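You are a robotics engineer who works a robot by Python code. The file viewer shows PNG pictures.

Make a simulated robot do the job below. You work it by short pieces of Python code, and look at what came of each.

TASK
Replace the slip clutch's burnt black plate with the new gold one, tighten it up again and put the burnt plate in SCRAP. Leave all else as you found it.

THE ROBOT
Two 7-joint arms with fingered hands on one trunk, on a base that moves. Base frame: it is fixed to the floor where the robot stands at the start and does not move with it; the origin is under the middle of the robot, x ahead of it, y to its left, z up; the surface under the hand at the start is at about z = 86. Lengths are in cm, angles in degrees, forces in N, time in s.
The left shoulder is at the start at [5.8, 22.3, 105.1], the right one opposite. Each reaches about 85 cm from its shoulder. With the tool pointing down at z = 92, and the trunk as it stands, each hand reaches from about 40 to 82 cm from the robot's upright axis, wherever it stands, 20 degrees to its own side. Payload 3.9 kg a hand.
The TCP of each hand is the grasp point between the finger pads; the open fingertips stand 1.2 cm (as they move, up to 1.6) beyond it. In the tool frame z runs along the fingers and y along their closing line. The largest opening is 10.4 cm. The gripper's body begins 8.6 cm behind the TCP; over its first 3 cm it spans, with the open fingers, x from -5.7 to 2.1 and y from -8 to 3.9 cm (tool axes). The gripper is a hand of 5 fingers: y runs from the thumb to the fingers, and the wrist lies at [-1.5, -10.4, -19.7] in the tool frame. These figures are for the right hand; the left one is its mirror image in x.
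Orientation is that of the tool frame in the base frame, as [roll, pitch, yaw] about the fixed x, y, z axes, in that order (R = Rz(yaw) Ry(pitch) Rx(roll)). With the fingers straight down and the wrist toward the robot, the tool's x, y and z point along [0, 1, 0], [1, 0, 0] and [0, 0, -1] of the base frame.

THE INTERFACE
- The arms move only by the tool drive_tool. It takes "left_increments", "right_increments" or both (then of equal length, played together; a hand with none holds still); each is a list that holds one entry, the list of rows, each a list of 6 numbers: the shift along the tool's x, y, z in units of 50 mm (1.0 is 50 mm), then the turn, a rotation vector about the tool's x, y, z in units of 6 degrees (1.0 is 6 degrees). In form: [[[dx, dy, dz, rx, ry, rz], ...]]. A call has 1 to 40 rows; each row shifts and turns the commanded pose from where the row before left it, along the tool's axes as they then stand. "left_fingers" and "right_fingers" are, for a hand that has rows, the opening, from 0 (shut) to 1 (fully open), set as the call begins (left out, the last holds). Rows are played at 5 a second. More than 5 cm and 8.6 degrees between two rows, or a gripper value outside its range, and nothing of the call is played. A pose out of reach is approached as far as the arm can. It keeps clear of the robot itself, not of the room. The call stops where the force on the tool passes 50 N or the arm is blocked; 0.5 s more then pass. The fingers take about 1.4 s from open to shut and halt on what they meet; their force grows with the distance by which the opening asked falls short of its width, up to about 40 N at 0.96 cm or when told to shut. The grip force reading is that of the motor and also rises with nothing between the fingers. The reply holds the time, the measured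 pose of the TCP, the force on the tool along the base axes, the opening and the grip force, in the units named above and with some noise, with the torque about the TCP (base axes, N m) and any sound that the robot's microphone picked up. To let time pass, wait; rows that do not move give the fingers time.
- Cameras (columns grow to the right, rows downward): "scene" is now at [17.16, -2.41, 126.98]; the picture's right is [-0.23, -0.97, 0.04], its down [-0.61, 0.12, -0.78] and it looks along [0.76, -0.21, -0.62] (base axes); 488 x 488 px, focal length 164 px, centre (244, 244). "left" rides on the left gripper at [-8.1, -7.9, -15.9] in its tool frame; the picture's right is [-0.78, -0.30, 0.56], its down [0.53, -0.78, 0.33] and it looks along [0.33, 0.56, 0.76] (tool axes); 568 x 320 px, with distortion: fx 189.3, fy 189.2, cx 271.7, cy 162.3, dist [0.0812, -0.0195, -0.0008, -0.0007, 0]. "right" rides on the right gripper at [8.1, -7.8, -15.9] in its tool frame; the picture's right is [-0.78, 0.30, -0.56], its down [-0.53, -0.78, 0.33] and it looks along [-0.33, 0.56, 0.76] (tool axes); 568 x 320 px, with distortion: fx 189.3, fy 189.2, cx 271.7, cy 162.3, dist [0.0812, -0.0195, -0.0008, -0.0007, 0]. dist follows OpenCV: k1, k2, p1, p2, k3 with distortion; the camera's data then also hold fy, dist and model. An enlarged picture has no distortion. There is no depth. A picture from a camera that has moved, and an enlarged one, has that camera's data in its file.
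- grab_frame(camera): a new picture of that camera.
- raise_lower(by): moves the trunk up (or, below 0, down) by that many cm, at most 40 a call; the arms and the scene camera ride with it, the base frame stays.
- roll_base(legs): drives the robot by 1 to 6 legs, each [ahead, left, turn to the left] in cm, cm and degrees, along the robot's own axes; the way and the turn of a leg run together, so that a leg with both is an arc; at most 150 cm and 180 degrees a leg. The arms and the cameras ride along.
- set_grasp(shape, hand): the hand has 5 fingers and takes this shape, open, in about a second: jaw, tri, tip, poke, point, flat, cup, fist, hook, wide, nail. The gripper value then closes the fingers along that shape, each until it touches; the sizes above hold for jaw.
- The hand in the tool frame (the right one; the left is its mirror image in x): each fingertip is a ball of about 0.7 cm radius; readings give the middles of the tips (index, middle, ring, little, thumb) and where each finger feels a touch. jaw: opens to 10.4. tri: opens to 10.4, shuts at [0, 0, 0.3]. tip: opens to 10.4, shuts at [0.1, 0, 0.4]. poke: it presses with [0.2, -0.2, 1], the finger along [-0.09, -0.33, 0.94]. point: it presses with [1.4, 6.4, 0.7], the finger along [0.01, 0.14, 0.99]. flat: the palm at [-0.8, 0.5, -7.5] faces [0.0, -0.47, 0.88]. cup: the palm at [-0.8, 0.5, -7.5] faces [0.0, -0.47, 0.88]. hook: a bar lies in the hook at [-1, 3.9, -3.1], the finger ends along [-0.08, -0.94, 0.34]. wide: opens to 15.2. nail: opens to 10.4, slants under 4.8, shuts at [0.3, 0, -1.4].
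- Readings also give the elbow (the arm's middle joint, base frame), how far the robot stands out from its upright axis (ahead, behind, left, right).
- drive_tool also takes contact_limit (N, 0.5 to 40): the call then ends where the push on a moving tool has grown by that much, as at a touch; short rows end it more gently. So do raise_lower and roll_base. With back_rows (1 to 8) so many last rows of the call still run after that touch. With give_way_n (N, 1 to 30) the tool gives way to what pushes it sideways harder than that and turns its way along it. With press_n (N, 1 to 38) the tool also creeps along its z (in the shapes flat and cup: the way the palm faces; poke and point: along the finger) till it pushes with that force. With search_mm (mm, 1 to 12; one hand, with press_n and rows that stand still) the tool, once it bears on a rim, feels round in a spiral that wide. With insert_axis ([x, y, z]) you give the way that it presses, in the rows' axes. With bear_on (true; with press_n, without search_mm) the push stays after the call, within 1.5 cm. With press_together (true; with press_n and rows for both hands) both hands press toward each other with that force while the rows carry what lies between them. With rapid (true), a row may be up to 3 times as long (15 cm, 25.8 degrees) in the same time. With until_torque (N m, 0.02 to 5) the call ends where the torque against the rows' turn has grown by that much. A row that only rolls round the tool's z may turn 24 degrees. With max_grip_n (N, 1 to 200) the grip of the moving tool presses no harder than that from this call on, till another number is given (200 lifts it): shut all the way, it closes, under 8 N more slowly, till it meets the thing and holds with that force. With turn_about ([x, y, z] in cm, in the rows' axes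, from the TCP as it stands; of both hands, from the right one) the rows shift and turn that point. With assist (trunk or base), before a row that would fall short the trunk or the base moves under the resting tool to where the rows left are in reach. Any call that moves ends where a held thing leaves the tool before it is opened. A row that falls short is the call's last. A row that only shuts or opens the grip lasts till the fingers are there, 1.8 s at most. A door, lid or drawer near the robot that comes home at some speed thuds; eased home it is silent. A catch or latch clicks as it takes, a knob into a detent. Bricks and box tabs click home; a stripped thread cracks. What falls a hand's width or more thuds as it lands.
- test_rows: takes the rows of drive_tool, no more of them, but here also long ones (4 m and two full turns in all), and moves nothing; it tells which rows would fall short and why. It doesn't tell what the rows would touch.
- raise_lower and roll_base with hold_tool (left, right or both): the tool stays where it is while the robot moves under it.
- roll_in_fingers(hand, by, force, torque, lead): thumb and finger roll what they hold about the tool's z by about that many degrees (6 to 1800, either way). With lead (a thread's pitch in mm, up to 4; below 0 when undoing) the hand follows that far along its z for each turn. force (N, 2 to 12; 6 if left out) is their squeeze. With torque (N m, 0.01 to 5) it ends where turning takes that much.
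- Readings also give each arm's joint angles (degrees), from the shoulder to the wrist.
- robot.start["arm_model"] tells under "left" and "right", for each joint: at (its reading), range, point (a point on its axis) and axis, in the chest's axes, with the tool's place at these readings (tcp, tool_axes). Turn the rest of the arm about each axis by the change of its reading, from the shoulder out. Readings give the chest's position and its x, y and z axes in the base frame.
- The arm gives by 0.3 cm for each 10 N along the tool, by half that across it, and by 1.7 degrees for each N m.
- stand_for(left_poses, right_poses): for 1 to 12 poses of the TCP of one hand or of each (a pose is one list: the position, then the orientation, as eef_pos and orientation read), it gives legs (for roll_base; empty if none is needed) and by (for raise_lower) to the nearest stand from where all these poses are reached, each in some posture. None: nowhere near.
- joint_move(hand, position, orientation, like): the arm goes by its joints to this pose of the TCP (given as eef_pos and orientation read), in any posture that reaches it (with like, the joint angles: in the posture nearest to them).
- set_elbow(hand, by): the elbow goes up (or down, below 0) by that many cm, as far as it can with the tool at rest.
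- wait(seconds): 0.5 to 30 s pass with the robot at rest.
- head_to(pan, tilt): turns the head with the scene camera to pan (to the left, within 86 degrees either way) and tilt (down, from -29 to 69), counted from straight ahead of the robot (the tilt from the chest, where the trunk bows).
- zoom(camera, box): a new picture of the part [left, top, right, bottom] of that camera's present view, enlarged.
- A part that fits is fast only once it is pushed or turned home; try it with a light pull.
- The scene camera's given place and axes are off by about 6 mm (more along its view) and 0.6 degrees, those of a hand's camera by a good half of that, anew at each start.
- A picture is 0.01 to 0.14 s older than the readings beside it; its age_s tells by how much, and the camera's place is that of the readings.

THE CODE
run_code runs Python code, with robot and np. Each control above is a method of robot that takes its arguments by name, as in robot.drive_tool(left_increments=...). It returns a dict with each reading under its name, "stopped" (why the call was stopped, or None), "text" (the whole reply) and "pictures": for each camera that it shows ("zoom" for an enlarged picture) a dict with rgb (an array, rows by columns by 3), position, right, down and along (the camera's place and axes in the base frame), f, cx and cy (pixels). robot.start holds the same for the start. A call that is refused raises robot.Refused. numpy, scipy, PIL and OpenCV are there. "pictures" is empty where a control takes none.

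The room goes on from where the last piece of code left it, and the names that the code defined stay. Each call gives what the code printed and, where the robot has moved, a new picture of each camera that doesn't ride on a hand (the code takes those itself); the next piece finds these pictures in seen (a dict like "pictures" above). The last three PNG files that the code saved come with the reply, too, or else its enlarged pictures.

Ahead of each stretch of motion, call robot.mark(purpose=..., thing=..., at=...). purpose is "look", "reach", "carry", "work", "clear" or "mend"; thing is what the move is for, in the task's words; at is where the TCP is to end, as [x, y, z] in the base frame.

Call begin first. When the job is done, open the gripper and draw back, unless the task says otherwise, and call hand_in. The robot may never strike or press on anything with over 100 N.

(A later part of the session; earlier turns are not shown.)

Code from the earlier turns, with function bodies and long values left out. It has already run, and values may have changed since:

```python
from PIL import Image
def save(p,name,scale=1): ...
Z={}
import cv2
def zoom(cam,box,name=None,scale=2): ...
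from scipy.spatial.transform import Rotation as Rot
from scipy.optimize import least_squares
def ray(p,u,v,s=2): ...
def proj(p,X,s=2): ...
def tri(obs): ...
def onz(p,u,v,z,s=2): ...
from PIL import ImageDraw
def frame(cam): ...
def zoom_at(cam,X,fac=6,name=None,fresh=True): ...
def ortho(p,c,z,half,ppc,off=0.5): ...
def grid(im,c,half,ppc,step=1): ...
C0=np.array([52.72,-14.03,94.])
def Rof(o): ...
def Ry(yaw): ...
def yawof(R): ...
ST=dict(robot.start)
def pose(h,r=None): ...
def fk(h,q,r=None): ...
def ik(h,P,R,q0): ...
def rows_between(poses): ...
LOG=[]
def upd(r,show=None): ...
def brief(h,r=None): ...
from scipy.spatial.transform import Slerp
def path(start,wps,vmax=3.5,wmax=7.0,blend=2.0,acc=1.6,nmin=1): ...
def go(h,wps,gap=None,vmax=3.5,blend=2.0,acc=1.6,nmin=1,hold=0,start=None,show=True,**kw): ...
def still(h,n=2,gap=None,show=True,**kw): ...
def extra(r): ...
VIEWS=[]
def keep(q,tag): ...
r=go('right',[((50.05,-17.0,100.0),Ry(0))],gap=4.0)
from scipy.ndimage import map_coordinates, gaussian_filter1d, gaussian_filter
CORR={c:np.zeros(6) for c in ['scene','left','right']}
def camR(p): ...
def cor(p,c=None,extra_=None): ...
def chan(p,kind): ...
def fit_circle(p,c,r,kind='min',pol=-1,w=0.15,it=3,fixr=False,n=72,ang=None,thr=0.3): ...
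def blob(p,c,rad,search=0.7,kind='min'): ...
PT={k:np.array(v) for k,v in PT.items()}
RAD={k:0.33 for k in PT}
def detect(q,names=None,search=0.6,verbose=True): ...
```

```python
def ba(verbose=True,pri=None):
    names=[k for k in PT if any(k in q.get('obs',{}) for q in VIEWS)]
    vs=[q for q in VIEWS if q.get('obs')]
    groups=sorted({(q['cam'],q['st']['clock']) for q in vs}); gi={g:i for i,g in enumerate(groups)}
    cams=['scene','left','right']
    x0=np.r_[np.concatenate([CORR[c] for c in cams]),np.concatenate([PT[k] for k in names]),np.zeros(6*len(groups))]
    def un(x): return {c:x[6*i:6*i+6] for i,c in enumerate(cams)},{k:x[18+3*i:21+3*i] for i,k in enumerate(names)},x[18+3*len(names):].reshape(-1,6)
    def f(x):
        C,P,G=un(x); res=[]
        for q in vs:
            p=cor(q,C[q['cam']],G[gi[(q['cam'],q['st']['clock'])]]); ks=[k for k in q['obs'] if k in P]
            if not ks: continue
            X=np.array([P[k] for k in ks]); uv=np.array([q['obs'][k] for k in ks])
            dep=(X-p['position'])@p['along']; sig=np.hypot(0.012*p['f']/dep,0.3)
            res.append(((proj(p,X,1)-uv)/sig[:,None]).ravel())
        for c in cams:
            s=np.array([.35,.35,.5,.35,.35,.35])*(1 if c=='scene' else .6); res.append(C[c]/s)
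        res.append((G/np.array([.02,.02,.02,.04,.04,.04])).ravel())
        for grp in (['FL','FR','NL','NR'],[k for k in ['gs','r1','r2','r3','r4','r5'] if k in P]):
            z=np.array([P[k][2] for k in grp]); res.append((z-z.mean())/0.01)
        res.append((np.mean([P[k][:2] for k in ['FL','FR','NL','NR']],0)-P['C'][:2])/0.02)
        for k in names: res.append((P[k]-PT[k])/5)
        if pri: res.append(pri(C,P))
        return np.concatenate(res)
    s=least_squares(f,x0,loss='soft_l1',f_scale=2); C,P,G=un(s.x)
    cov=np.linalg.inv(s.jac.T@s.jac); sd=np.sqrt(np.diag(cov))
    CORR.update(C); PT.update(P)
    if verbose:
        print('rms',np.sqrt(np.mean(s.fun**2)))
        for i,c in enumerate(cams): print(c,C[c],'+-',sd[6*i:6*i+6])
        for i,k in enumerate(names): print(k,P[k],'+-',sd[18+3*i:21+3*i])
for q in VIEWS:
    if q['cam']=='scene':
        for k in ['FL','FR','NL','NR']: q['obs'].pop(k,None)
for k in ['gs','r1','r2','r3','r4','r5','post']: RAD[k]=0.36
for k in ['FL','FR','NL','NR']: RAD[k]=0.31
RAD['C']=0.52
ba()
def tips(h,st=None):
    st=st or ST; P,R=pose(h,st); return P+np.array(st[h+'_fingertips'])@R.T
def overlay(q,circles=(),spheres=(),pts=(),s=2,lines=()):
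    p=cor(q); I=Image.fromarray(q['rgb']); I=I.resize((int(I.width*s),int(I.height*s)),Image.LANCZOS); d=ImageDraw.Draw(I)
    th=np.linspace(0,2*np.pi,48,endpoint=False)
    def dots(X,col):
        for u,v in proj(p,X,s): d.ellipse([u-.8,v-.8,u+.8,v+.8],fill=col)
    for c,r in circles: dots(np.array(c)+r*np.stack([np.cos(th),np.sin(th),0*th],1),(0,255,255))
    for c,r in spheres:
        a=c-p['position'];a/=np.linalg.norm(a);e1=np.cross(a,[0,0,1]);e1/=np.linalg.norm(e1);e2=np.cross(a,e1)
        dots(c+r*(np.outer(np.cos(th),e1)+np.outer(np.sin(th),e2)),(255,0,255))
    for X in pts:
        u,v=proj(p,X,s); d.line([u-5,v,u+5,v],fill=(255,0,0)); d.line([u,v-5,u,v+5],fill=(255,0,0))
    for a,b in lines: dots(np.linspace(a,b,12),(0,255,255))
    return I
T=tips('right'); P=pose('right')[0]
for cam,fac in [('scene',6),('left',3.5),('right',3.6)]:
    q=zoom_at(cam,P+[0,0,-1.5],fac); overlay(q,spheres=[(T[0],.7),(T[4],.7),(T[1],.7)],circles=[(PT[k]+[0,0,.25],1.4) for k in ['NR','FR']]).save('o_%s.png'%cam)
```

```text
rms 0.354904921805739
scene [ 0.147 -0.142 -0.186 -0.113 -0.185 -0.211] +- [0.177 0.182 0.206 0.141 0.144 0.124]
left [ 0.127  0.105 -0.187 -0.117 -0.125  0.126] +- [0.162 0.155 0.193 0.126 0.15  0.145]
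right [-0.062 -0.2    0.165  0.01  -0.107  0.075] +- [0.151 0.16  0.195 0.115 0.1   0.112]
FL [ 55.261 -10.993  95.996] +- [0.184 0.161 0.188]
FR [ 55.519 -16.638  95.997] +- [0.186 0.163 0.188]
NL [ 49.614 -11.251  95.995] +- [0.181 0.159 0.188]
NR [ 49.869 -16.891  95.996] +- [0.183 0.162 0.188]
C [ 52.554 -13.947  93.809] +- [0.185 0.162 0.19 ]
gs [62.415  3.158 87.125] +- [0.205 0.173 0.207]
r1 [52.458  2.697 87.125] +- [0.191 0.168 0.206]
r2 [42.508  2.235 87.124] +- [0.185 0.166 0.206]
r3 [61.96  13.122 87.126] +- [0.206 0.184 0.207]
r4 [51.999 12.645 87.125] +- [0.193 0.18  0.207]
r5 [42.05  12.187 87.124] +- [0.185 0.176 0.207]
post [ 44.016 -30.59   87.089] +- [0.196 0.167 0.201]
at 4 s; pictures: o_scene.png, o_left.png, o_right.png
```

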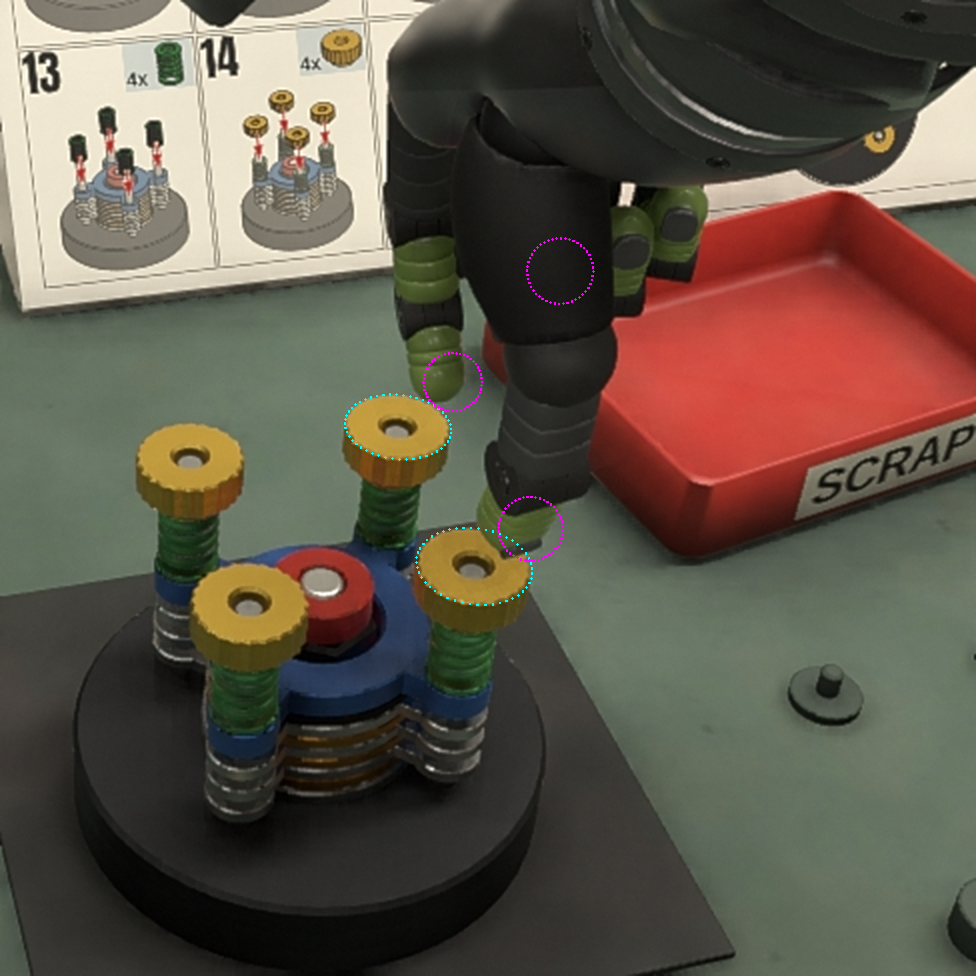

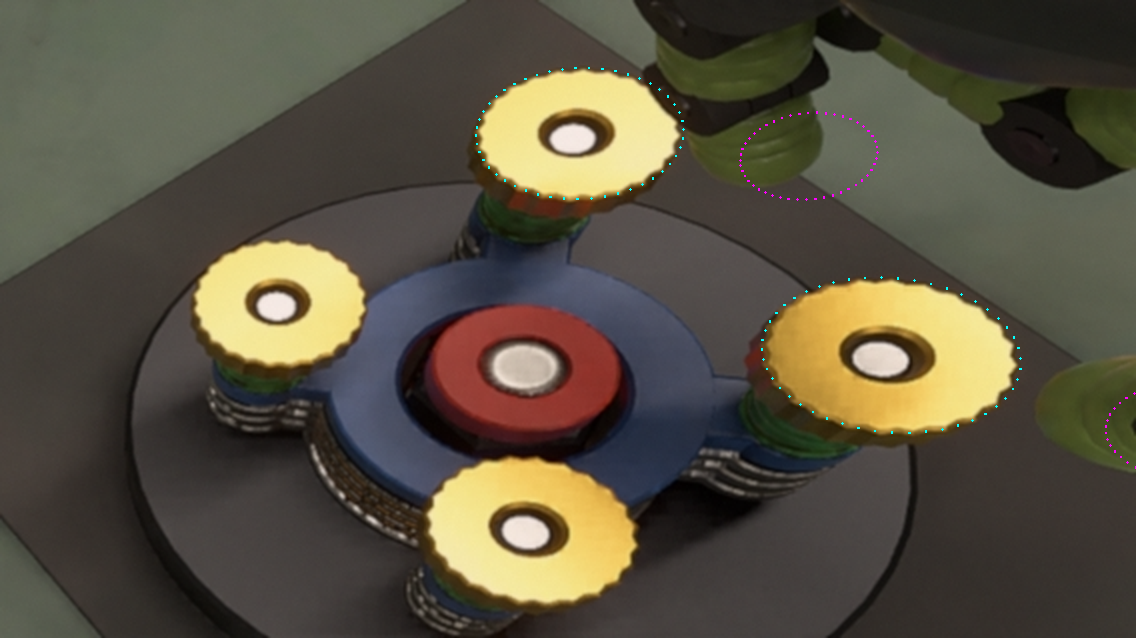

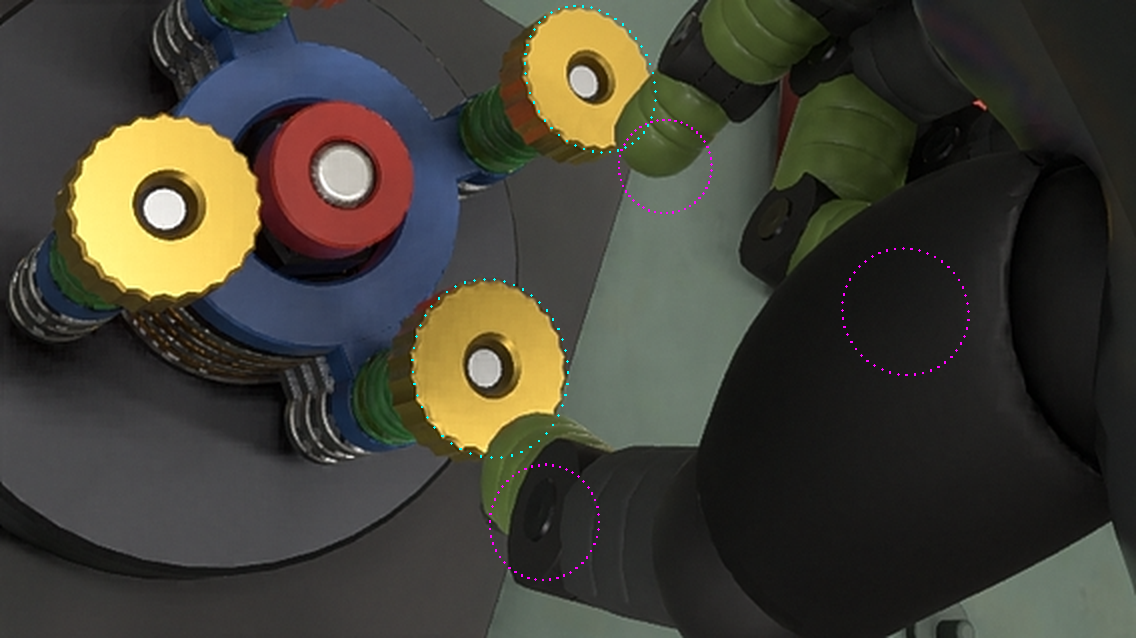

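```python
FT={}
ims=[]
def virt(q,X,half=1.6,n=400):
    """virtual camera looking straight at X; returns picture dict (uncorrected frame kept in 'src')"""
    p=cor(q); a=np.array(X)-p['position'];D=np.linalg.norm(a);a/=D
    e1=np.cross(a,[0,0,1.]);e1/=np.linalg.norm(e1);e2=np.cross(a,e1)
    f=n/2/half*D; j,i=np.meshgrid(np.arange(n)+.5,np.arange(n)+.5)
    W=p['position']+D*(a+((j-n/2)/f)[...,None]*e1+((i-n/2)/f)[...,None]*e2)
    uv=(proj(p,W,1)-.5).astype(np.float32)
    return dict(rgb=cv2.remap(q['rgb'],uv[...,0],uv[...,1],cv2.INTER_CUBIC),position=p['position'],right=e1,down=e2,along=a,f=f,cx=n/2,cy=n/2,cam='v',src=q)
CORR['v']=np.zeros(6)
def mosaic(ims,cols,name):
    ims=[i if isinstance(i,Image.Image) else Image.fromarray(i) for i in ims]
    w=max(i.width for i in ims);h=max(i.height for i in ims);M=Image.new('RGB',(w*cols,h*((len(ims)+cols-1)//cols)))
    for k,i in enumerate(ims): M.paste(i,(k%cols*w,k//cols*h))
    M.save(name)
def gam(a,g=0.7): return (255*(a/255.)**g).astype(np.uint8)
for fi in (0,4):
    for cam,fac in [('scene',6),('left',5),('right',6)]:
        q=keep(zoom_at(cam,T[fi]+[.2,.3,0],fac),'tip'); v=virt(q,T[fi]); FT[fi,cam]=v
        I=Image.fromarray(gam(v['rgb'])); d=ImageDraw.Draw(I,'RGBA')
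        for k in range(0,400,50): d.line([k,0,k,400],fill=(0,255,255,60)); d.line([0,k,400,k],fill=(0,255,255,60))
        ims.append(I)
mosaic(ims,3,'a.png')
```

```text
at 4 s; pictures: a.png
```

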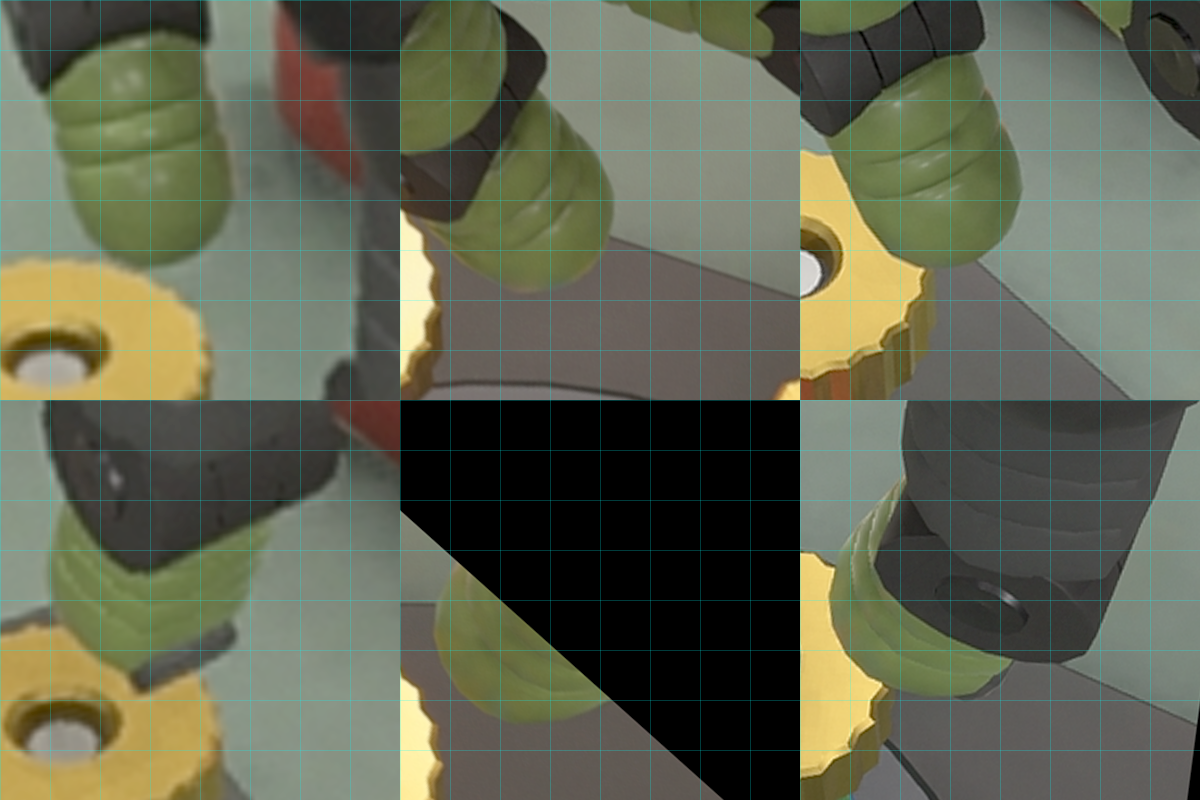

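```python
man={(0,'scene'):(150,185),(0,'left'):(131,208),(0,'right'):(139,186),(4,'scene'):(151,175),(4,'left'):(135,222),(4,'right'):(132,195)}
for fi in (0,4):
    X,e=tri([(FT[fi,c],2*man[fi,c][0],2*man[fi,c][1]) for c in ['scene','left','right']]); print(fi,X,e,X-T[fi])
    PT['tip%d'%fi]=X
    for c in ['scene','left','right']:
        v=FT[fi,c]; o,d=ray(v,*man[fi,c],s=1); v['src']['obs']={'tip%d'%fi:proj(cor(v['src']),o+d*np.linalg.norm(X-o),1)}
T1=T.copy()
def pri(C,P): return np.r_[(P['tip0']-T1[0])/0.05,(P['tip4']-T1[4])/0.07]
ba(pri=pri)
```

```text
0 [ 53.058 -16.594  99.692] [0.004 0.006 0.003] [ 0.507  0.226 -0.127]
4 [ 47.572 -16.661  99.739] [0.005 0.003 0.004] [ 0.511  0.199 -0.052]
rms 0.4017368387325377
scene [ 0.372  0.032 -0.577 -0.124 -0.093 -0.166] +- [0.119 0.114 0.11  0.13  0.135 0.123]
left [ 0.319  0.297 -0.554 -0.142 -0.032  0.209] +- [0.104 0.101 0.086 0.123 0.14  0.148]
right [ 0.008  0.192 -0.129 -0.088 -0.126  0.105] +- [0.058 0.061 0.073 0.111 0.095 0.113]
FL [ 54.77  -11.181  96.121] +- [0.049 0.047 0.057]
FR [ 55.02  -16.822  96.122] +- [0.049 0.047 0.057]
NL [ 49.128 -11.432  96.121] +- [0.047 0.046 0.057]
NR [ 49.375 -17.071  96.122] +- [0.046 0.046 0.057]
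C [ 52.059 -14.132  93.933] +- [0.048 0.046 0.057]
gs [61.911  2.943 87.271] +- [0.087 0.069 0.096]
r1 [51.97   2.5   87.271] +- [0.068 0.065 0.096]
r2 [42.028  2.055 87.27 ] +- [0.063 0.068 0.096]
r3 [61.468 12.894 87.272] +- [0.098 0.091 0.097]
r4 [51.525 12.437 87.271] +- [0.084 0.088 0.097]
r5 [41.586 11.997 87.27 ] +- [0.078 0.088 0.097]
post [ 43.495 -30.756  87.228] +- [0.066 0.063 0.08 ]
tip0 [ 52.573 -16.801  99.798] +- [0.042 0.041 0.043]
tip4 [ 47.092 -16.862  99.834] +- [0.043 0.043 0.048]
at 4 s; pictures: none, as the robot has not moved
```

```python
for k in ['tip0','tip4']: pass
STUD={k:PT[k].copy() for k in ['FL','FR','NL','NR']}
S=STUD['NR']
robot.mark(purpose='reach',thing='near right thumb nut of the slip clutch',at=[S[0],S[1],96.25])
r=go('right',[((S[0],S[1],98.0),Ry(0)),((S[0],S[1],96.25),Ry(0))],contact_limit=6); extra(r)
print(ST['chest position'],ST['right_fingertips'])
T=tips('right'); P=pose('right')[0]
for cam,fac in [('scene',6),('left',3.5),('right',3.6)]:
    q=keep(zoom_at(cam,S+[1,1,0],fac),'grip1'); detect(q,['FL','FR','NL','NR','C'])
    overlay(q,spheres=[(T[0],.66),(T[4],.8)],circles=[(PT[k]+[0,0,dz],1.4) for k in ['NR','FL'] for dz in (.27,-.63)]).save('o_%s.png'%cam)
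```

```text
t 5.5 right pos [49.47, -17.02, 96.29] ori [179.9, 0.0, 90.0] F [0.1, -0.3, -1.0] T [0.02, -0.01, -0.01] gap 4.2 grip 0.1 stopped: None
   > right joints allow a turn about the tool's z of: [310.0, -40.0]
[1.9, -0.13, 105.82] [[0.04, 2.67, 0.31], [-0.87, -0.33, -4.72], [-2.51, -0.72, -5.49], [-3.54, -0.76, -6.1], [0.0, -2.82, 0.32]]
scene grip1 FL(0.05,-0.01 r0.29) NL(0.04,-0.01 r0.30) C(0.01,0.00 r0.52)
left grip1 FL(-0.00,0.04 r0.32) FR(-0.00,0.02 r0.31) NL(-0.01,0.03 r0.31) NR(-0.01,0.02 r0.30) C(-0.01,0.04 r0.46)
right grip1 FR(-0.21,0.03 r0.28) NL(-0.15,-0.03 r0.30) NR(-0.17,0.02 r0.29) C(-0.17,-0.01 r0.50)
at 6 s; pictures: scene, o_scene.png, o_left.png, o_right.png
```

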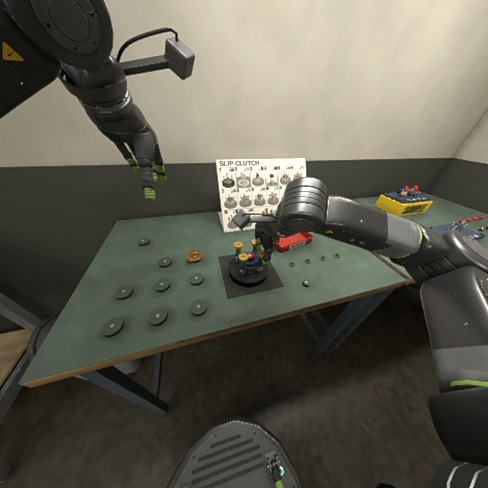

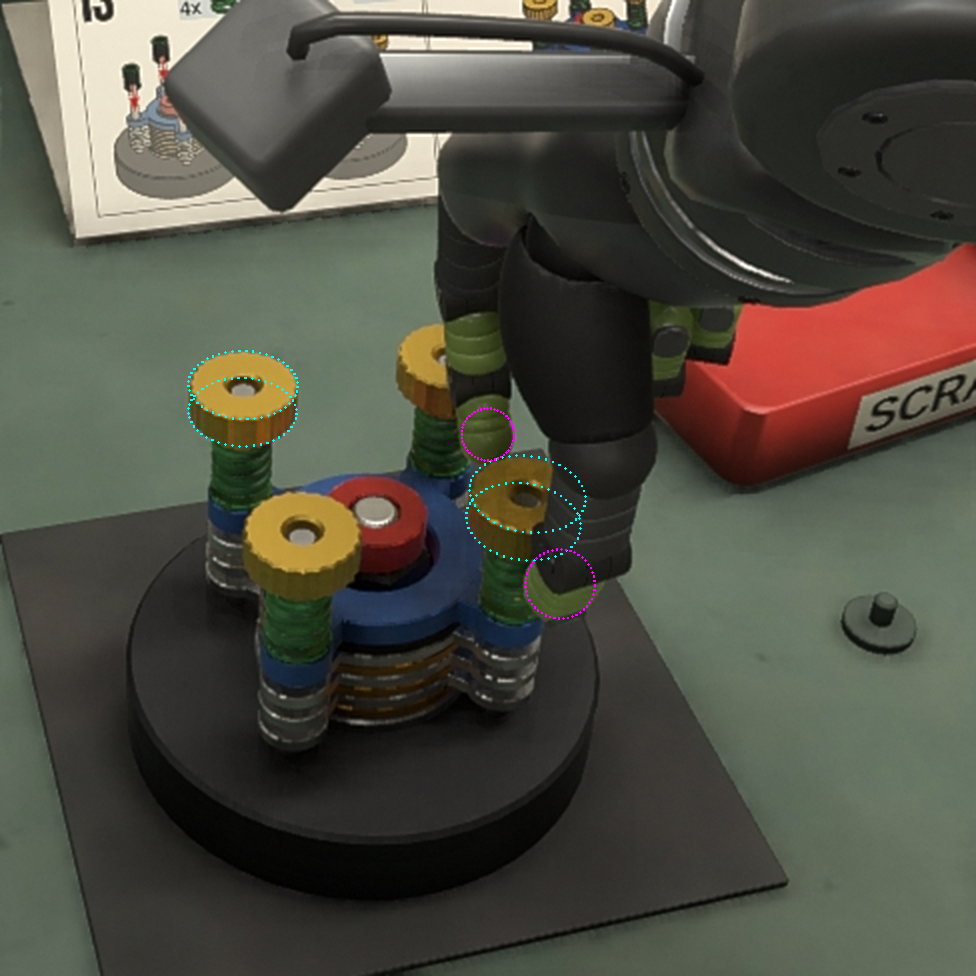

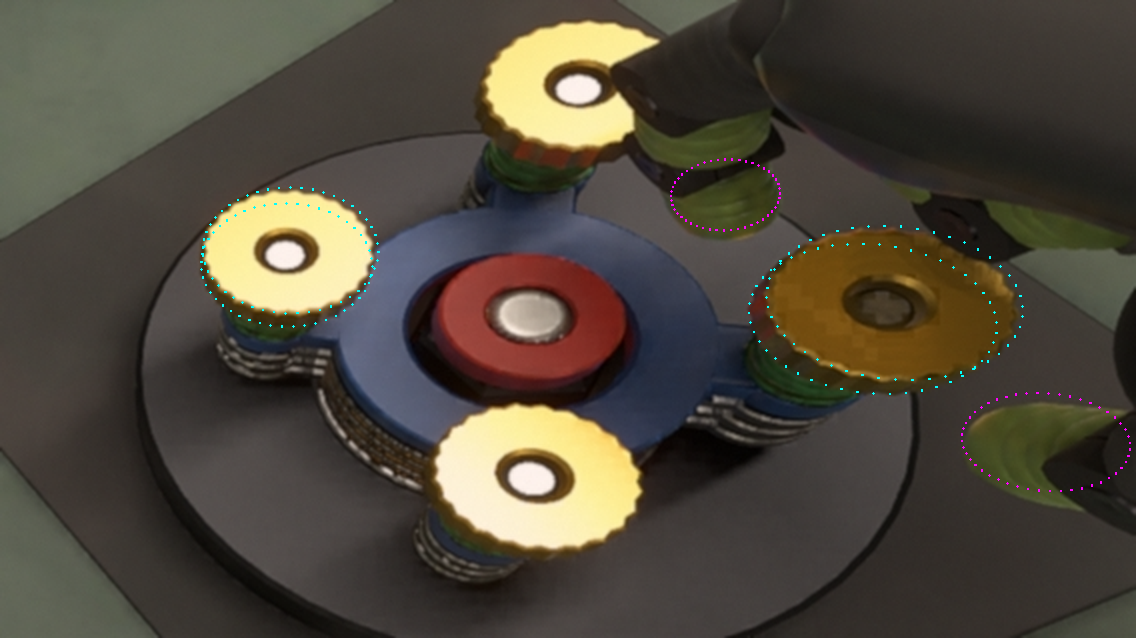

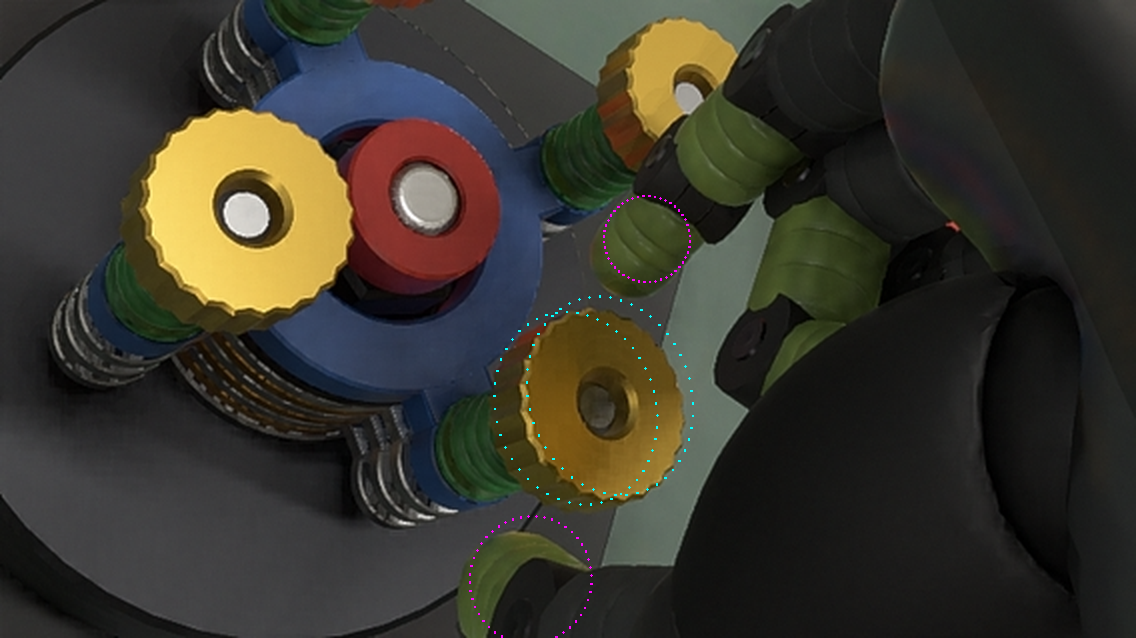

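```python
for q in VIEWS:
    if q['cam']=='right':
        P,R=pose('right',q['st']); print(q['tag'],q['st']['clock'],q['position'],R.T@(q['position']-P),Rot.from_matrix(R.T@camR(q)).as_euler('xyz',degrees=True),q['age_s'])
r=robot.grab_frame(camera='right'); print({k:v for k,v in r.items() if k!='pictures'})
r=robot.test_rows(right_increments=[[[0,0,0,0,0,0]]]); print({k:v for k,v in r.items() if k!='pictures'}); print(tips('right'))
```

```text
start 0.9 [ 33.81 -20.27 130.49] [  8.175  -7.718 -15.838] [ 23.551  33.947 159.241] 0.038
start_rests 0.9 [ 33.81 -20.27 130.49] [  8.175  -7.718 -15.838] [ 23.551  33.947 159.241] 0.038
start_pegs 0.9 [ 33.81 -20.27 130.49] [  8.175  -7.718 -15.838] [ 23.551  33.947 159.241] 0.038
p1 3.5 [ 42.16  -8.69 116.09] [  8.17   -7.664 -15.997] [ 23.482  33.987 159.009] 0.024
p1 3.5 [ 42.16  -8.69 116.09] [  8.17   -7.664 -15.997] [ 23.482  33.987 159.009] 0.024
p1 3.5 [ 42.16  -8.69 116.09] [  8.17   -7.664 -15.997] [ 23.482  33.987 159.009] 0.024
p1 3.5 [ 42.16  -8.69 116.09] [  8.17   -7.664 -15.997] [ 23.482  33.987 159.009] 0.024
tip 3.5 [ 42.16  -8.69 116.09] [  8.17   -7.664 -15.997] [ 23.482  33.987 159.009] 0.024
tip 3.5 [ 42.16  -8.69 116.09] [  8.17   -7.664 -15.997] [ 23.482  33.987 159.009] 0.024
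grip1 5.5 [ 41.51  -8.88 112.07] [  8.14   -7.932 -15.794] [ 23.58   33.938 159.179] 0.03
{'stopped': None, 'text': 'taken', 'taken': ''}
{'stopped': None, 'text': 'every row is in reach\nright fingertips at the last pose, as now bent (base frame): [[52.1, -17.2, 96.0], [49.0, -18.1, 101.0], [48.7, -19.7, 101.8], [48.6, -20.8, 102.4], [46.6, -17.2, 96.0]]', 'every row is in reach': '', 'right fingertips at the last pose, as now bent (base frame)': [[52.1, -17.2, 96.0], [49.0, -18.1, 101.0], [48.7, -19.7, 101.8], [48.6, -20.8, 102.4], [46.6, -17.2, 96.0]]}
[[ 52.141 -16.98   95.985]
 [ 49.132 -17.89  101.009]
 [ 48.74  -19.53  101.779]
 [ 48.699 -20.56  102.389]
 [ 46.651 -17.02   95.965]]
at 6 s; pictures: scene
```

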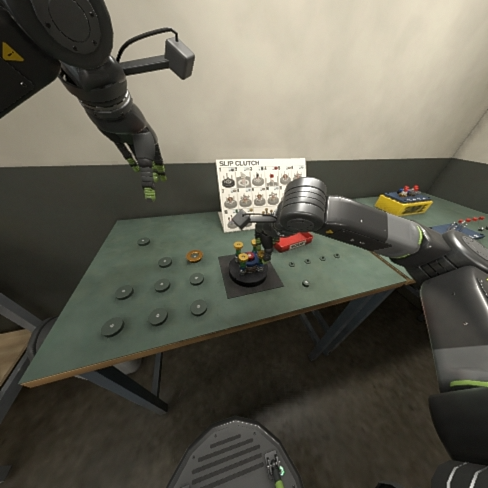

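```python
for q in VIEWS:
    if q['cam']!='right' and q['tag'] in('start','p1','grip1'):
        if q['cam']=='left':
            P,R=pose('left',q['st']); print('L',q['tag'],q['position'],R.T@(q['position']-P),Rot.from_matrix(R.T@camR(q)).as_euler('xyz',degrees=True))
        else:
            P=np.array(q['st']['chest position']);R=np.array(q['st']['chest axes']).T; print('S',q['tag'],q['position'],R.T@(q['position']-P),Rot.from_matrix(R.T@camR(q)).as_euler('xyz',degrees=True))
qa=[q for q in VIEWS if q['cam']=='right' and q['tag']=='p1'][1]; qb=VIEWS[-1]
def toolcam(q):
    d=dict(q); d['position']=np.zeros(3); d['right'],d['down'],d['along']=np.eye(3); d['cam']='v'; return d
X=np.array([2.9,-1.3,22.])
X=np.array([0.55,0.8,22.])
mosaic([virt(toolcam(qa),X,4,500)['rgb'],virt(toolcam(qb),X,4,500)['rgb']],2,'a.png')
```

```text
S start [ 17.15  -2.41 126.98] [11.203 -2.156 23.624] [-118.92     0.    -103.678]
L start [ 46.39  -1.52 131.08] [ -8.252  -7.755 -15.777] [  23.656  -33.848 -159.117]
L p1 [ 46.35  -1.41 131.2 ] [ -8.192  -7.765 -15.827] [  23.663  -33.866 -159.163]
S p1 [ 17.07  -2.35 127.21] [11.408 -2.217 23.604] [-118.917    0.003 -103.672]
S grip1 [ 17.08  -2.36 127.21] [11.416 -2.215 23.616] [-118.923   -0.001 -103.674]
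L grip1 [ 46.36  -1.42 131.19] [ -8.182  -7.765 -15.817] [  23.654  -33.868 -159.154]
at 6 s; pictures: a.png
```

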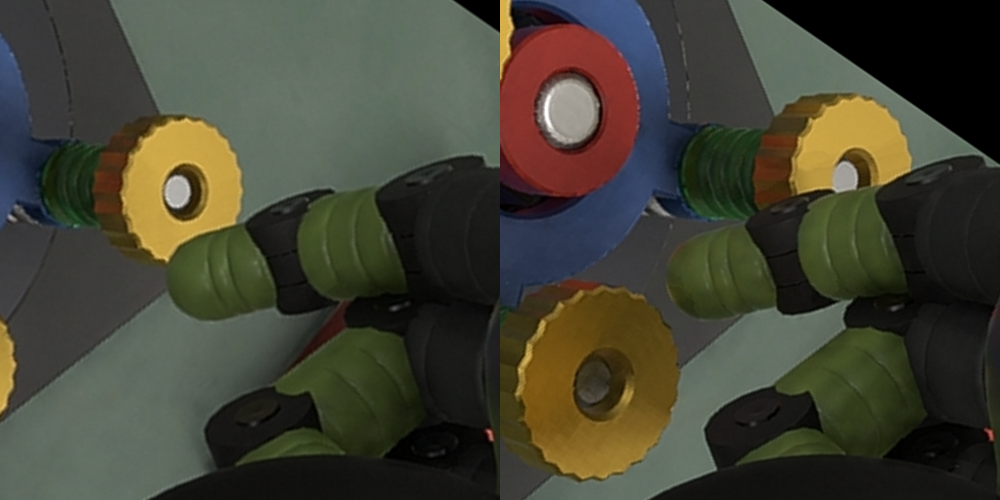

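```python
q0=Z['c0right']; q0['tag']='t0'; q0['st']=dict(robot.start); detect(q0,['FL','FR','NL','NR','C'])
q1=[q for q in VIEWS if q['cam']=='right'][0]
for k in ['FL','NR','C']:
    print(k,(q0['obs'][k]-[q0['cx'],q0['cy']])/q0['f'],(q1['obs'][k]-[q1['cx'],q1['cy']])/q1['f'])
for q in (q0,q1):
    P,R=pose('right',q['st']); print(q['position'],R.T@(q['position']-P),Rot.from_matrix(R.T@camR(q)).as_euler('xyz',degrees=True))
for q in VIEWS+[q0]:
    if q['cam']=='right' and q['tag'] in('t0','start','tip','grip1'):
        Pk,Rk,_=fk('right',q['st']['right_joint angles'],q['st']); P,R=pose('right',q['st'])
        print(q['tag'],'fk-read',Pk-P,Rot.from_matrix(Rk@R.T).as_rotvec(degrees=True),'cam in fk',Rk.T@(q['position']-Pk))
```

```text
right t0 FL(-0.15,-0.00 r0.30) FR(-0.17,-0.01 r0.30) NL(-0.16,0.01 r0.30) NR(-0.17,-0.01 r0.31) C(-0.16,-0.00 r0.51)
FL [-0.569 -0.285] [-0.569 -0.284]
NR [-0.498 -0.077] [-0.498 -0.077]
C [-0.543 -0.154] [-0.542 -0.153]
[ 33.57 -20.25 130.63] [  8.168  -7.918 -15.962] [ 23.57   33.899 159.197]
[ 33.81 -20.27 130.49] [  8.175  -7.718 -15.838] [ 23.551  33.947 159.241]
start fk-read [-0.083 -0.006  0.164] [-0.187 -0.206 -0.019] cam in fk [  8.127  -7.58  -15.728]
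tip fk-read [-0.133 -0.066  0.194] [-0.205 -0.047 -0.018] cam in fk [  8.177  -7.521 -15.838]
tip fk-read [-0.133 -0.066  0.194] [-0.205 -0.047 -0.018] cam in fk [  8.177  -7.521 -15.838]
grip1 fk-read [-0.283  0.019  0.122] [-0.187 -0.109  0.066] cam in fk [  8.078  -7.61  -15.712]
t0 fk-read [-0.079  0.035  0.101] [-0.141 -0.165  0.107] cam in fk [  8.108  -7.778 -15.904]
at 6 s; pictures: none, as the robot has not moved
```

```python
r=upd(robot.wait(seconds=0.5),'right'); brief('left')
HE={}
for h in ['left','right']:
    qs=[q for q in VIEWS if q['cam']==h]
    HE[h]=(np.array([8.15*(1 if h=='right' else -1),-7.8,-15.87]),Rot.from_matrix([pose(h,q['st'])[1].T@camR(q) for q in qs]).mean().as_matrix())
DT={}   # (hand or 'scene', clock) -> pose error [cm, deg] in base axes
def tpose(h,st=None,d=None):
    st=st or ST; P,R=pose(h,st); d=DT.get((h,st['clock']),np.zeros(6)) if d is None else d
    return P+d[:3],Rot.from_rotvec(np.radians(d[3:])).as_matrix()@R
def cor(p,c=None,d=None):
    cam=p['cam']
    if cam=='v': return p
    c=CORR[cam] if c is None else c; st=p.get('st',ST)
    if cam=='scene':
        d=DT.get((cam,st['clock']),np.zeros(6)) if d is None else d
        pos=p['position']+d[:3]; R=Rot.from_rotvec(np.radians(d[3:])).as_matrix()@camR(p)
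    else:
        P,Rt=tpose(cam,st,d); pos=P+Rt@HE[cam][0]; R=Rt@HE[cam][1]
    q=dict(p); q['position']=pos+R@c[:3]
    q['right'],q['down'],q['along']=(R@Rot.from_rotvec(np.radians(c[3:])).as_matrix()).T; return q
def tips(h,st=None,d=None):
    st=st or ST; P,R=tpose(h,st,d); return P+np.array(st[h+'_fingertips'])@R.T
for k in ['tip0','tip4']: PT.pop(k)
for q in VIEWS:
    if q['tag']=='tip':
        k=list(q['obs'])[0]; q['tobs']={('right',int(k[3])):q['obs'][k]}; q['obs']={}
    if q['cam']=='scene':
        for k in ['FL','FR','NL','NR']: q['obs'].pop(k,None)
VIEWS.append(q0)
def ba(verbose=True,sig=(.08,.1)):
    names=[k for k in PT if any(k in q.get('obs',{}) for q in VIEWS)]
    vs=[q for q in VIEWS if q.get('obs') or q.get('tobs')]
    groups=sorted({(q['cam'],q['st']['clock']) for q in vs}|{(h,q['st']['clock']) for q in vs for h,_ in q.get('tobs',{})}); gi={g:i for i,g in enumerate(groups)}
    cams=['scene','left','right']; PT0=dict(PT)
    x0=np.r_[np.concatenate([CORR[c] for c in cams]),np.concatenate([PT[k] for k in names]),np.concatenate([DT.get(g,np.zeros(6)) for g in groups])]
    def un(x): return {c:x[6*i:6*i+6] for i,c in enumerate(cams)},{k:x[18+3*i:21+3*i] for i,k in enumerate(names)},x[18+3*len(names):].reshape(-1,6)
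    def f(x):
        C,P,G=un(x); res=[]
        for q in vs:
            t=q['st']['clock']; p=cor(q,C[q['cam']],G[gi[(q['cam'],t)]]); ks=[k for k in q.get('obs',{}) if k in P]
            X=[P[k] for k in ks]; uv=[q['obs'][k] for k in ks]; s0=[.012]*len(ks)
            for (h,fi),o in q.get('tobs',{}).items(): X.append(tips(h,q['st'],G[gi[(h,t)]])[fi]); uv.append(o); s0.append(.04)
            if not X: continue
            X=np.array(X); dep=(X-p['position'])@p['along']; sg=np.hypot(np.array(s0)*p['f']/dep,0.3)
            res.append(((proj(p,X,1)-np.array(uv))/sg[:,None]).ravel())
        for c in cams: res.append(C[c]/(np.array([.35,.35,.5,.35,.35,.35])*(1 if c=='scene' else .6)))
        res.append((G/np.repeat(sig,3)).ravel())
        for grp in (['FL','FR','NL','NR'],[k for k in ['gs','r1','r2','r3','r4','r5'] if k in P]):
            z=np.array([P[k][2] for k in grp]); res.append((z-z.mean())/0.01)
        res.append((np.mean([P[k][:2] for k in ['FL','FR','NL','NR']],0)-P['C'][:2])/0.02)
        for k in names: res.append((P[k]-PT0[k])/5)
        return np.concatenate(res)
    s=least_squares(f,x0,loss='soft_l1',f_scale=2,max_nfev=15); C,P,G=un(s.x)
    sd=np.sqrt(np.diag(np.linalg.inv(s.jac.T@s.jac)))
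    CORR.update(C); PT.update(P); DT.update({g:G[i] for g,i in gi.items()})
    if verbose:
        print('rms',np.sqrt(np.mean(s.fun**2)))
        for i,c in enumerate(cams): print(c,C[c],'+-',sd[6*i:6*i+6])
        for i,k in enumerate(names[:7]): print(k,P[k],'+-',sd[18+3*i:21+3*i])
        for g in groups: print(g,G[gi[g]])
q=keep(zoom_at('right',PT['C']+[0,0,1],2.8),'grip1b'); print(q['position']); detect(q,['FL','NL','NR','C'])
ba()
```

```text
t 6.0 right pos [49.46, -17.03, 96.31] ori [179.9, 0.0, 90.0] F [-0.5, 0.4, 0.6] T [-0.02, -0.02, 0.03] gap 4.2 grip 0.1 stopped: None
t 6.0 left pos [54.06, 6.79, 115.36] ori [-179.8, -0.1, 90.0] F [-0.3, -0.3, -0.7] T [0.0, 0.02, 0.0] gap 10.32 grip 0.0 stopped: None
[ 41.51  -8.89 112.09]
right grip1b FL(-0.02,-0.04 r0.30) NL(-0.00,-0.04 r0.30) NR(-0.00,-0.02 r0.29) C(-0.00,-0.02 r0.51)
rms 0.2957623574295888
scene [ 0.255 -0.014 -0.653 -0.075  0.056 -0.16 ] +- [0.137 0.131 0.158 0.147 0.156 0.148]
left [ 0.304  0.186 -0.494 -0.013  0.009  0.185] +- [0.125 0.106 0.108 0.132 0.144 0.148]
right [ 0.064  0.054 -0.204 -0.143  0.027  0.154] +- [0.043 0.049 0.077 0.117 0.108 0.122]
FL [ 54.902 -11.226  96.126] +- [0.068 0.057 0.08 ]
FR [ 55.149 -16.887  96.129] +- [0.065 0.054 0.079]
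NL [ 49.241 -11.468  96.125] +- [0.058 0.054 0.08 ]
NR [ 49.482 -17.129  96.127] +- [0.056 0.051 0.079]
C [ 52.185 -14.186  93.926] +- [0.062 0.054 0.083]
gs [62.117  2.928 87.197] +- [0.115 0.094 0.124]
r1 [52.131  2.496 87.197] +- [0.088 0.089 0.123]
('left', 0.9) [-0.041 -0.008  0.051  0.016  0.002 -0.018]
('left', 3.5) [-0.    -0.01  -0.025  0.011 -0.005 -0.01 ]
('left', 5.5) [-0.005 -0.006 -0.031  0.006 -0.002 -0.005]
('right', 0.0) [ 0.015  0.026  0.026  0.027 -0.016  0.003]
('right', 0.9) [ 0.013  0.018 -0.01   0.016 -0.003 -0.018]
('right', 3.5) [ 0.125 -0.032  0.039 -0.029  0.033  0.008]
('right', 5.5) [-0.038  0.01  -0.026 -0.002  0.008 -0.006]
('right', 6.0) [-0.033  0.01  -0.029 -0.002  0.008  0.005]
('scene', 0.9) [-0.003 -0.003  0.011 -0.008  0.012  0.022]
('scene', 3.5) [-0.008 -0.002 -0.     0.001 -0.006 -0.013]
('scene', 5.5) [-0.002 -0.004 -0.001 -0.004  0.002 -0.005]
at 6 s; pictures: scene, 108_zoom.png
```

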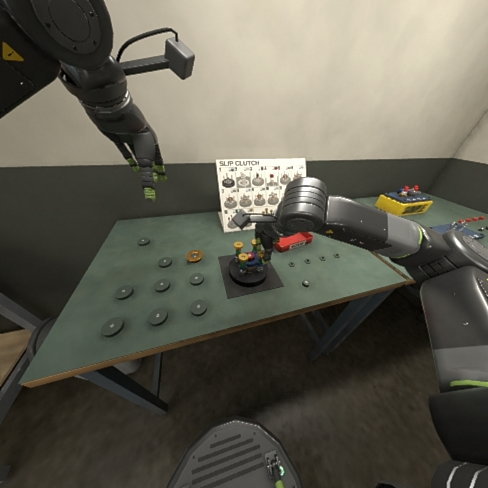

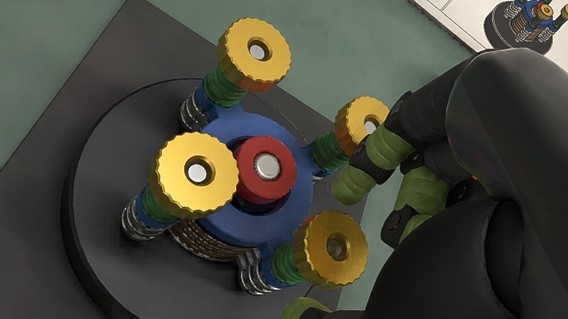

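```python
STUD={k:PT[k].copy() for k in ['FL','FR','NL','NR']}; S=STUD['NR']
robot.mark(purpose='work',thing='near right thumb nut of the slip clutch',at=[S[0],S[1],96.4])
r=go('right',[((S[0]+.02,S[1],96.28),Ry(0))],gap=3.2,nmin=2)
print(ST['right_fingertips'])
r=upd(robot.roll_in_fingers(hand='right',by=-360,lead=-1.25,force=8),'right'); extra(r); print(ST['right_fingertips'])
def shots(X,specs=(('scene',6),('left',4),('right',4.5)),tag='s',circles=(),sph=False):
    out={}
    for cam,fac in specs:
        q=zoom_at(cam,X,fac); q['st']=dict(ST); q['tag']=tag; out[cam]=q
    return out
def panel(qs,X,half=3,n=480,name='a.png',circles=(),spheres=(),g=0.8,lines=()):
    ims=[]
    for q in qs.values():
        v=virt(q,X,half,n); v['rgb']=gam(v['rgb'],g); ims.append(overlay(v,circles=circles,spheres=spheres,lines=lines,s=1))
    mosaic(ims,len(ims),name)
qs=shots(S); panel(qs,S,circles=[(S+[0,0,.27],1.4),(S+[0,0,.27],.52)])
```

```text
t 6.9 right pos [49.52, -17.32, 96.4] ori [-179.5, 0.0, 90.0] F [0.3, -0.8, 0.4] T [-0.01, -0.02, 0.05] gap 3.42 grip 0.0 stopped: None
[[0.0, 2.27, 0.43], [-0.84, -0.37, -4.83], [-2.44, -0.71, -5.56], [-3.5, -0.82, -6.17], [0.0, -2.22, 0.17]]
t 59.4 right pos [50.44, -19.07, 97.01] ori [179.0, 2.5, 67.4] F [-0.4, -1.1, -0.9] T [0.02, 0.02, 0.0] gap 0.01 grip 7.9 stopped: the grip shut on nothing
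   > left_mean force: [-0.05, -0.15, 0.05]
   > right_mean force: [-0.33, -1.06, 0.04]
   > fingers rolled: -210.0
   > strokes: 3
   > stopped: the grip shut on nothing
[[0.28, 0.42, 0.4], [-0.88, -0.18, -5.88], [-2.42, -0.42, -6.64], [-3.69, -0.5, -7.12], [-0.06, -0.62, 0.25]]
at 59 s; pictures: scene, a.png
```

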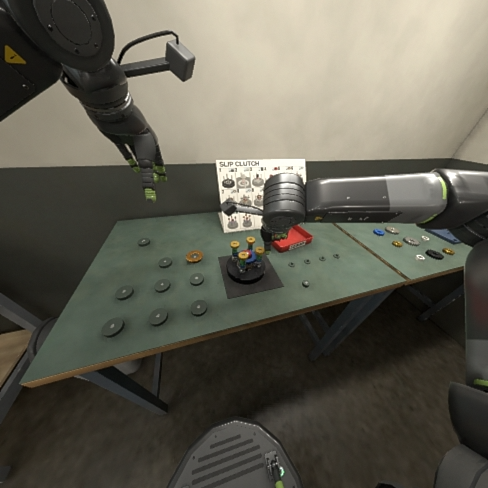

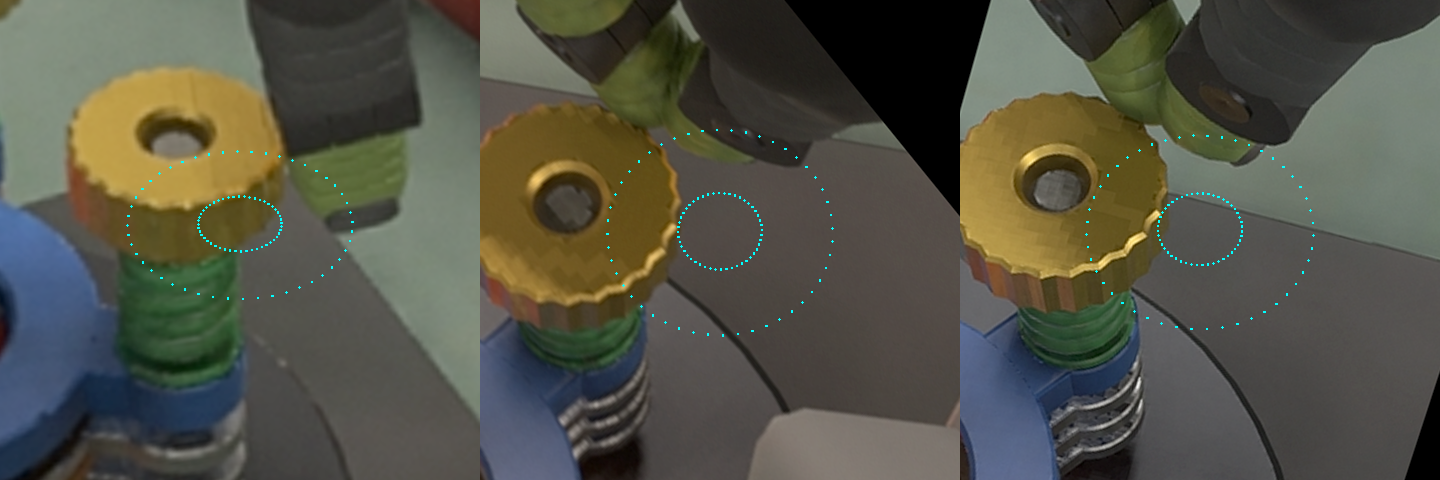

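```python
print(r['text'])
save(zoom('scene',[210,222,290,302]),'a.png',2)
q=zoom_at('left',C0,2.2); save(q,'b.png',2)
save(frame('right'),'right.png',2)
```

```text
clock: 59.4
left_eef_pos: [54.05, 6.78, 115.38]
left_orientation: [-179.8, -0.1, 90.0]
left_force: [0.1, 0.0, 0.1]
left_mean force: [-0.05, -0.15, 0.05]
left_torque: [-0.02, 0.01, 0.0]
left_finger_gap: 10.32
left_grasp_force: 0.1
left_shape: jaw
left_fingertips: [[-0.59, 5.82, 0.24], [1.08, 5.95, 0.38], [2.73, 6.03, -0.04], [4.28, 5.66, -1.88], [0.01, -5.88, 0.24]]
left_joint angles: [124.2, 20.7, -69.3, 82.2, -103.9, 104.3, -122.3]
left_elbow: [33.63, 31.98, 119.21]
right_eef_pos: [50.44, -19.07, 97.01]
right_orientation: [179.0, 2.5, 67.4]
right_force: [-0.4, -1.1, -0.9]
right_mean force: [-0.33, -1.06, 0.04]
right_torque: [0.02, 0.02, 0.0]
right_finger_gap: 0.01
right_grasp_force: 7.9
right_shape: tip
right_fingertips: [[0.28, 0.42, 0.4], [-0.88, -0.18, -5.88], [-2.42, -0.42, -6.64], [-3.69, -0.5, -7.12], [-0.06, -0.62, 0.25]]
right_joint angles: [134.4, 41.7, -110.4, 116.0, -103.3, 86.8, -86.6]
right_elbow: [26.99, -42.73, 119.56]
trunk travel left (down, up): [-17.8, 21.4]
robot x, y, heading: [-0.24, 0.15, 0.0]
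stands out: [61.7, 42.2, 39.7, 50.0]
chest position: [1.97, -0.03, 106.13]
chest axes: [[0.9864, 0.0001, -0.1645], [0.0, 1.0, 0.0007], [0.1645, -0.0007, 0.9864]]
head pan, tilt: [-13.7, 28.9]
fingers rolled: -210.0
strokes: 3
stopped: the grip shut on nothing
at 59 s; pictures: a.png, b.png, right.png
```

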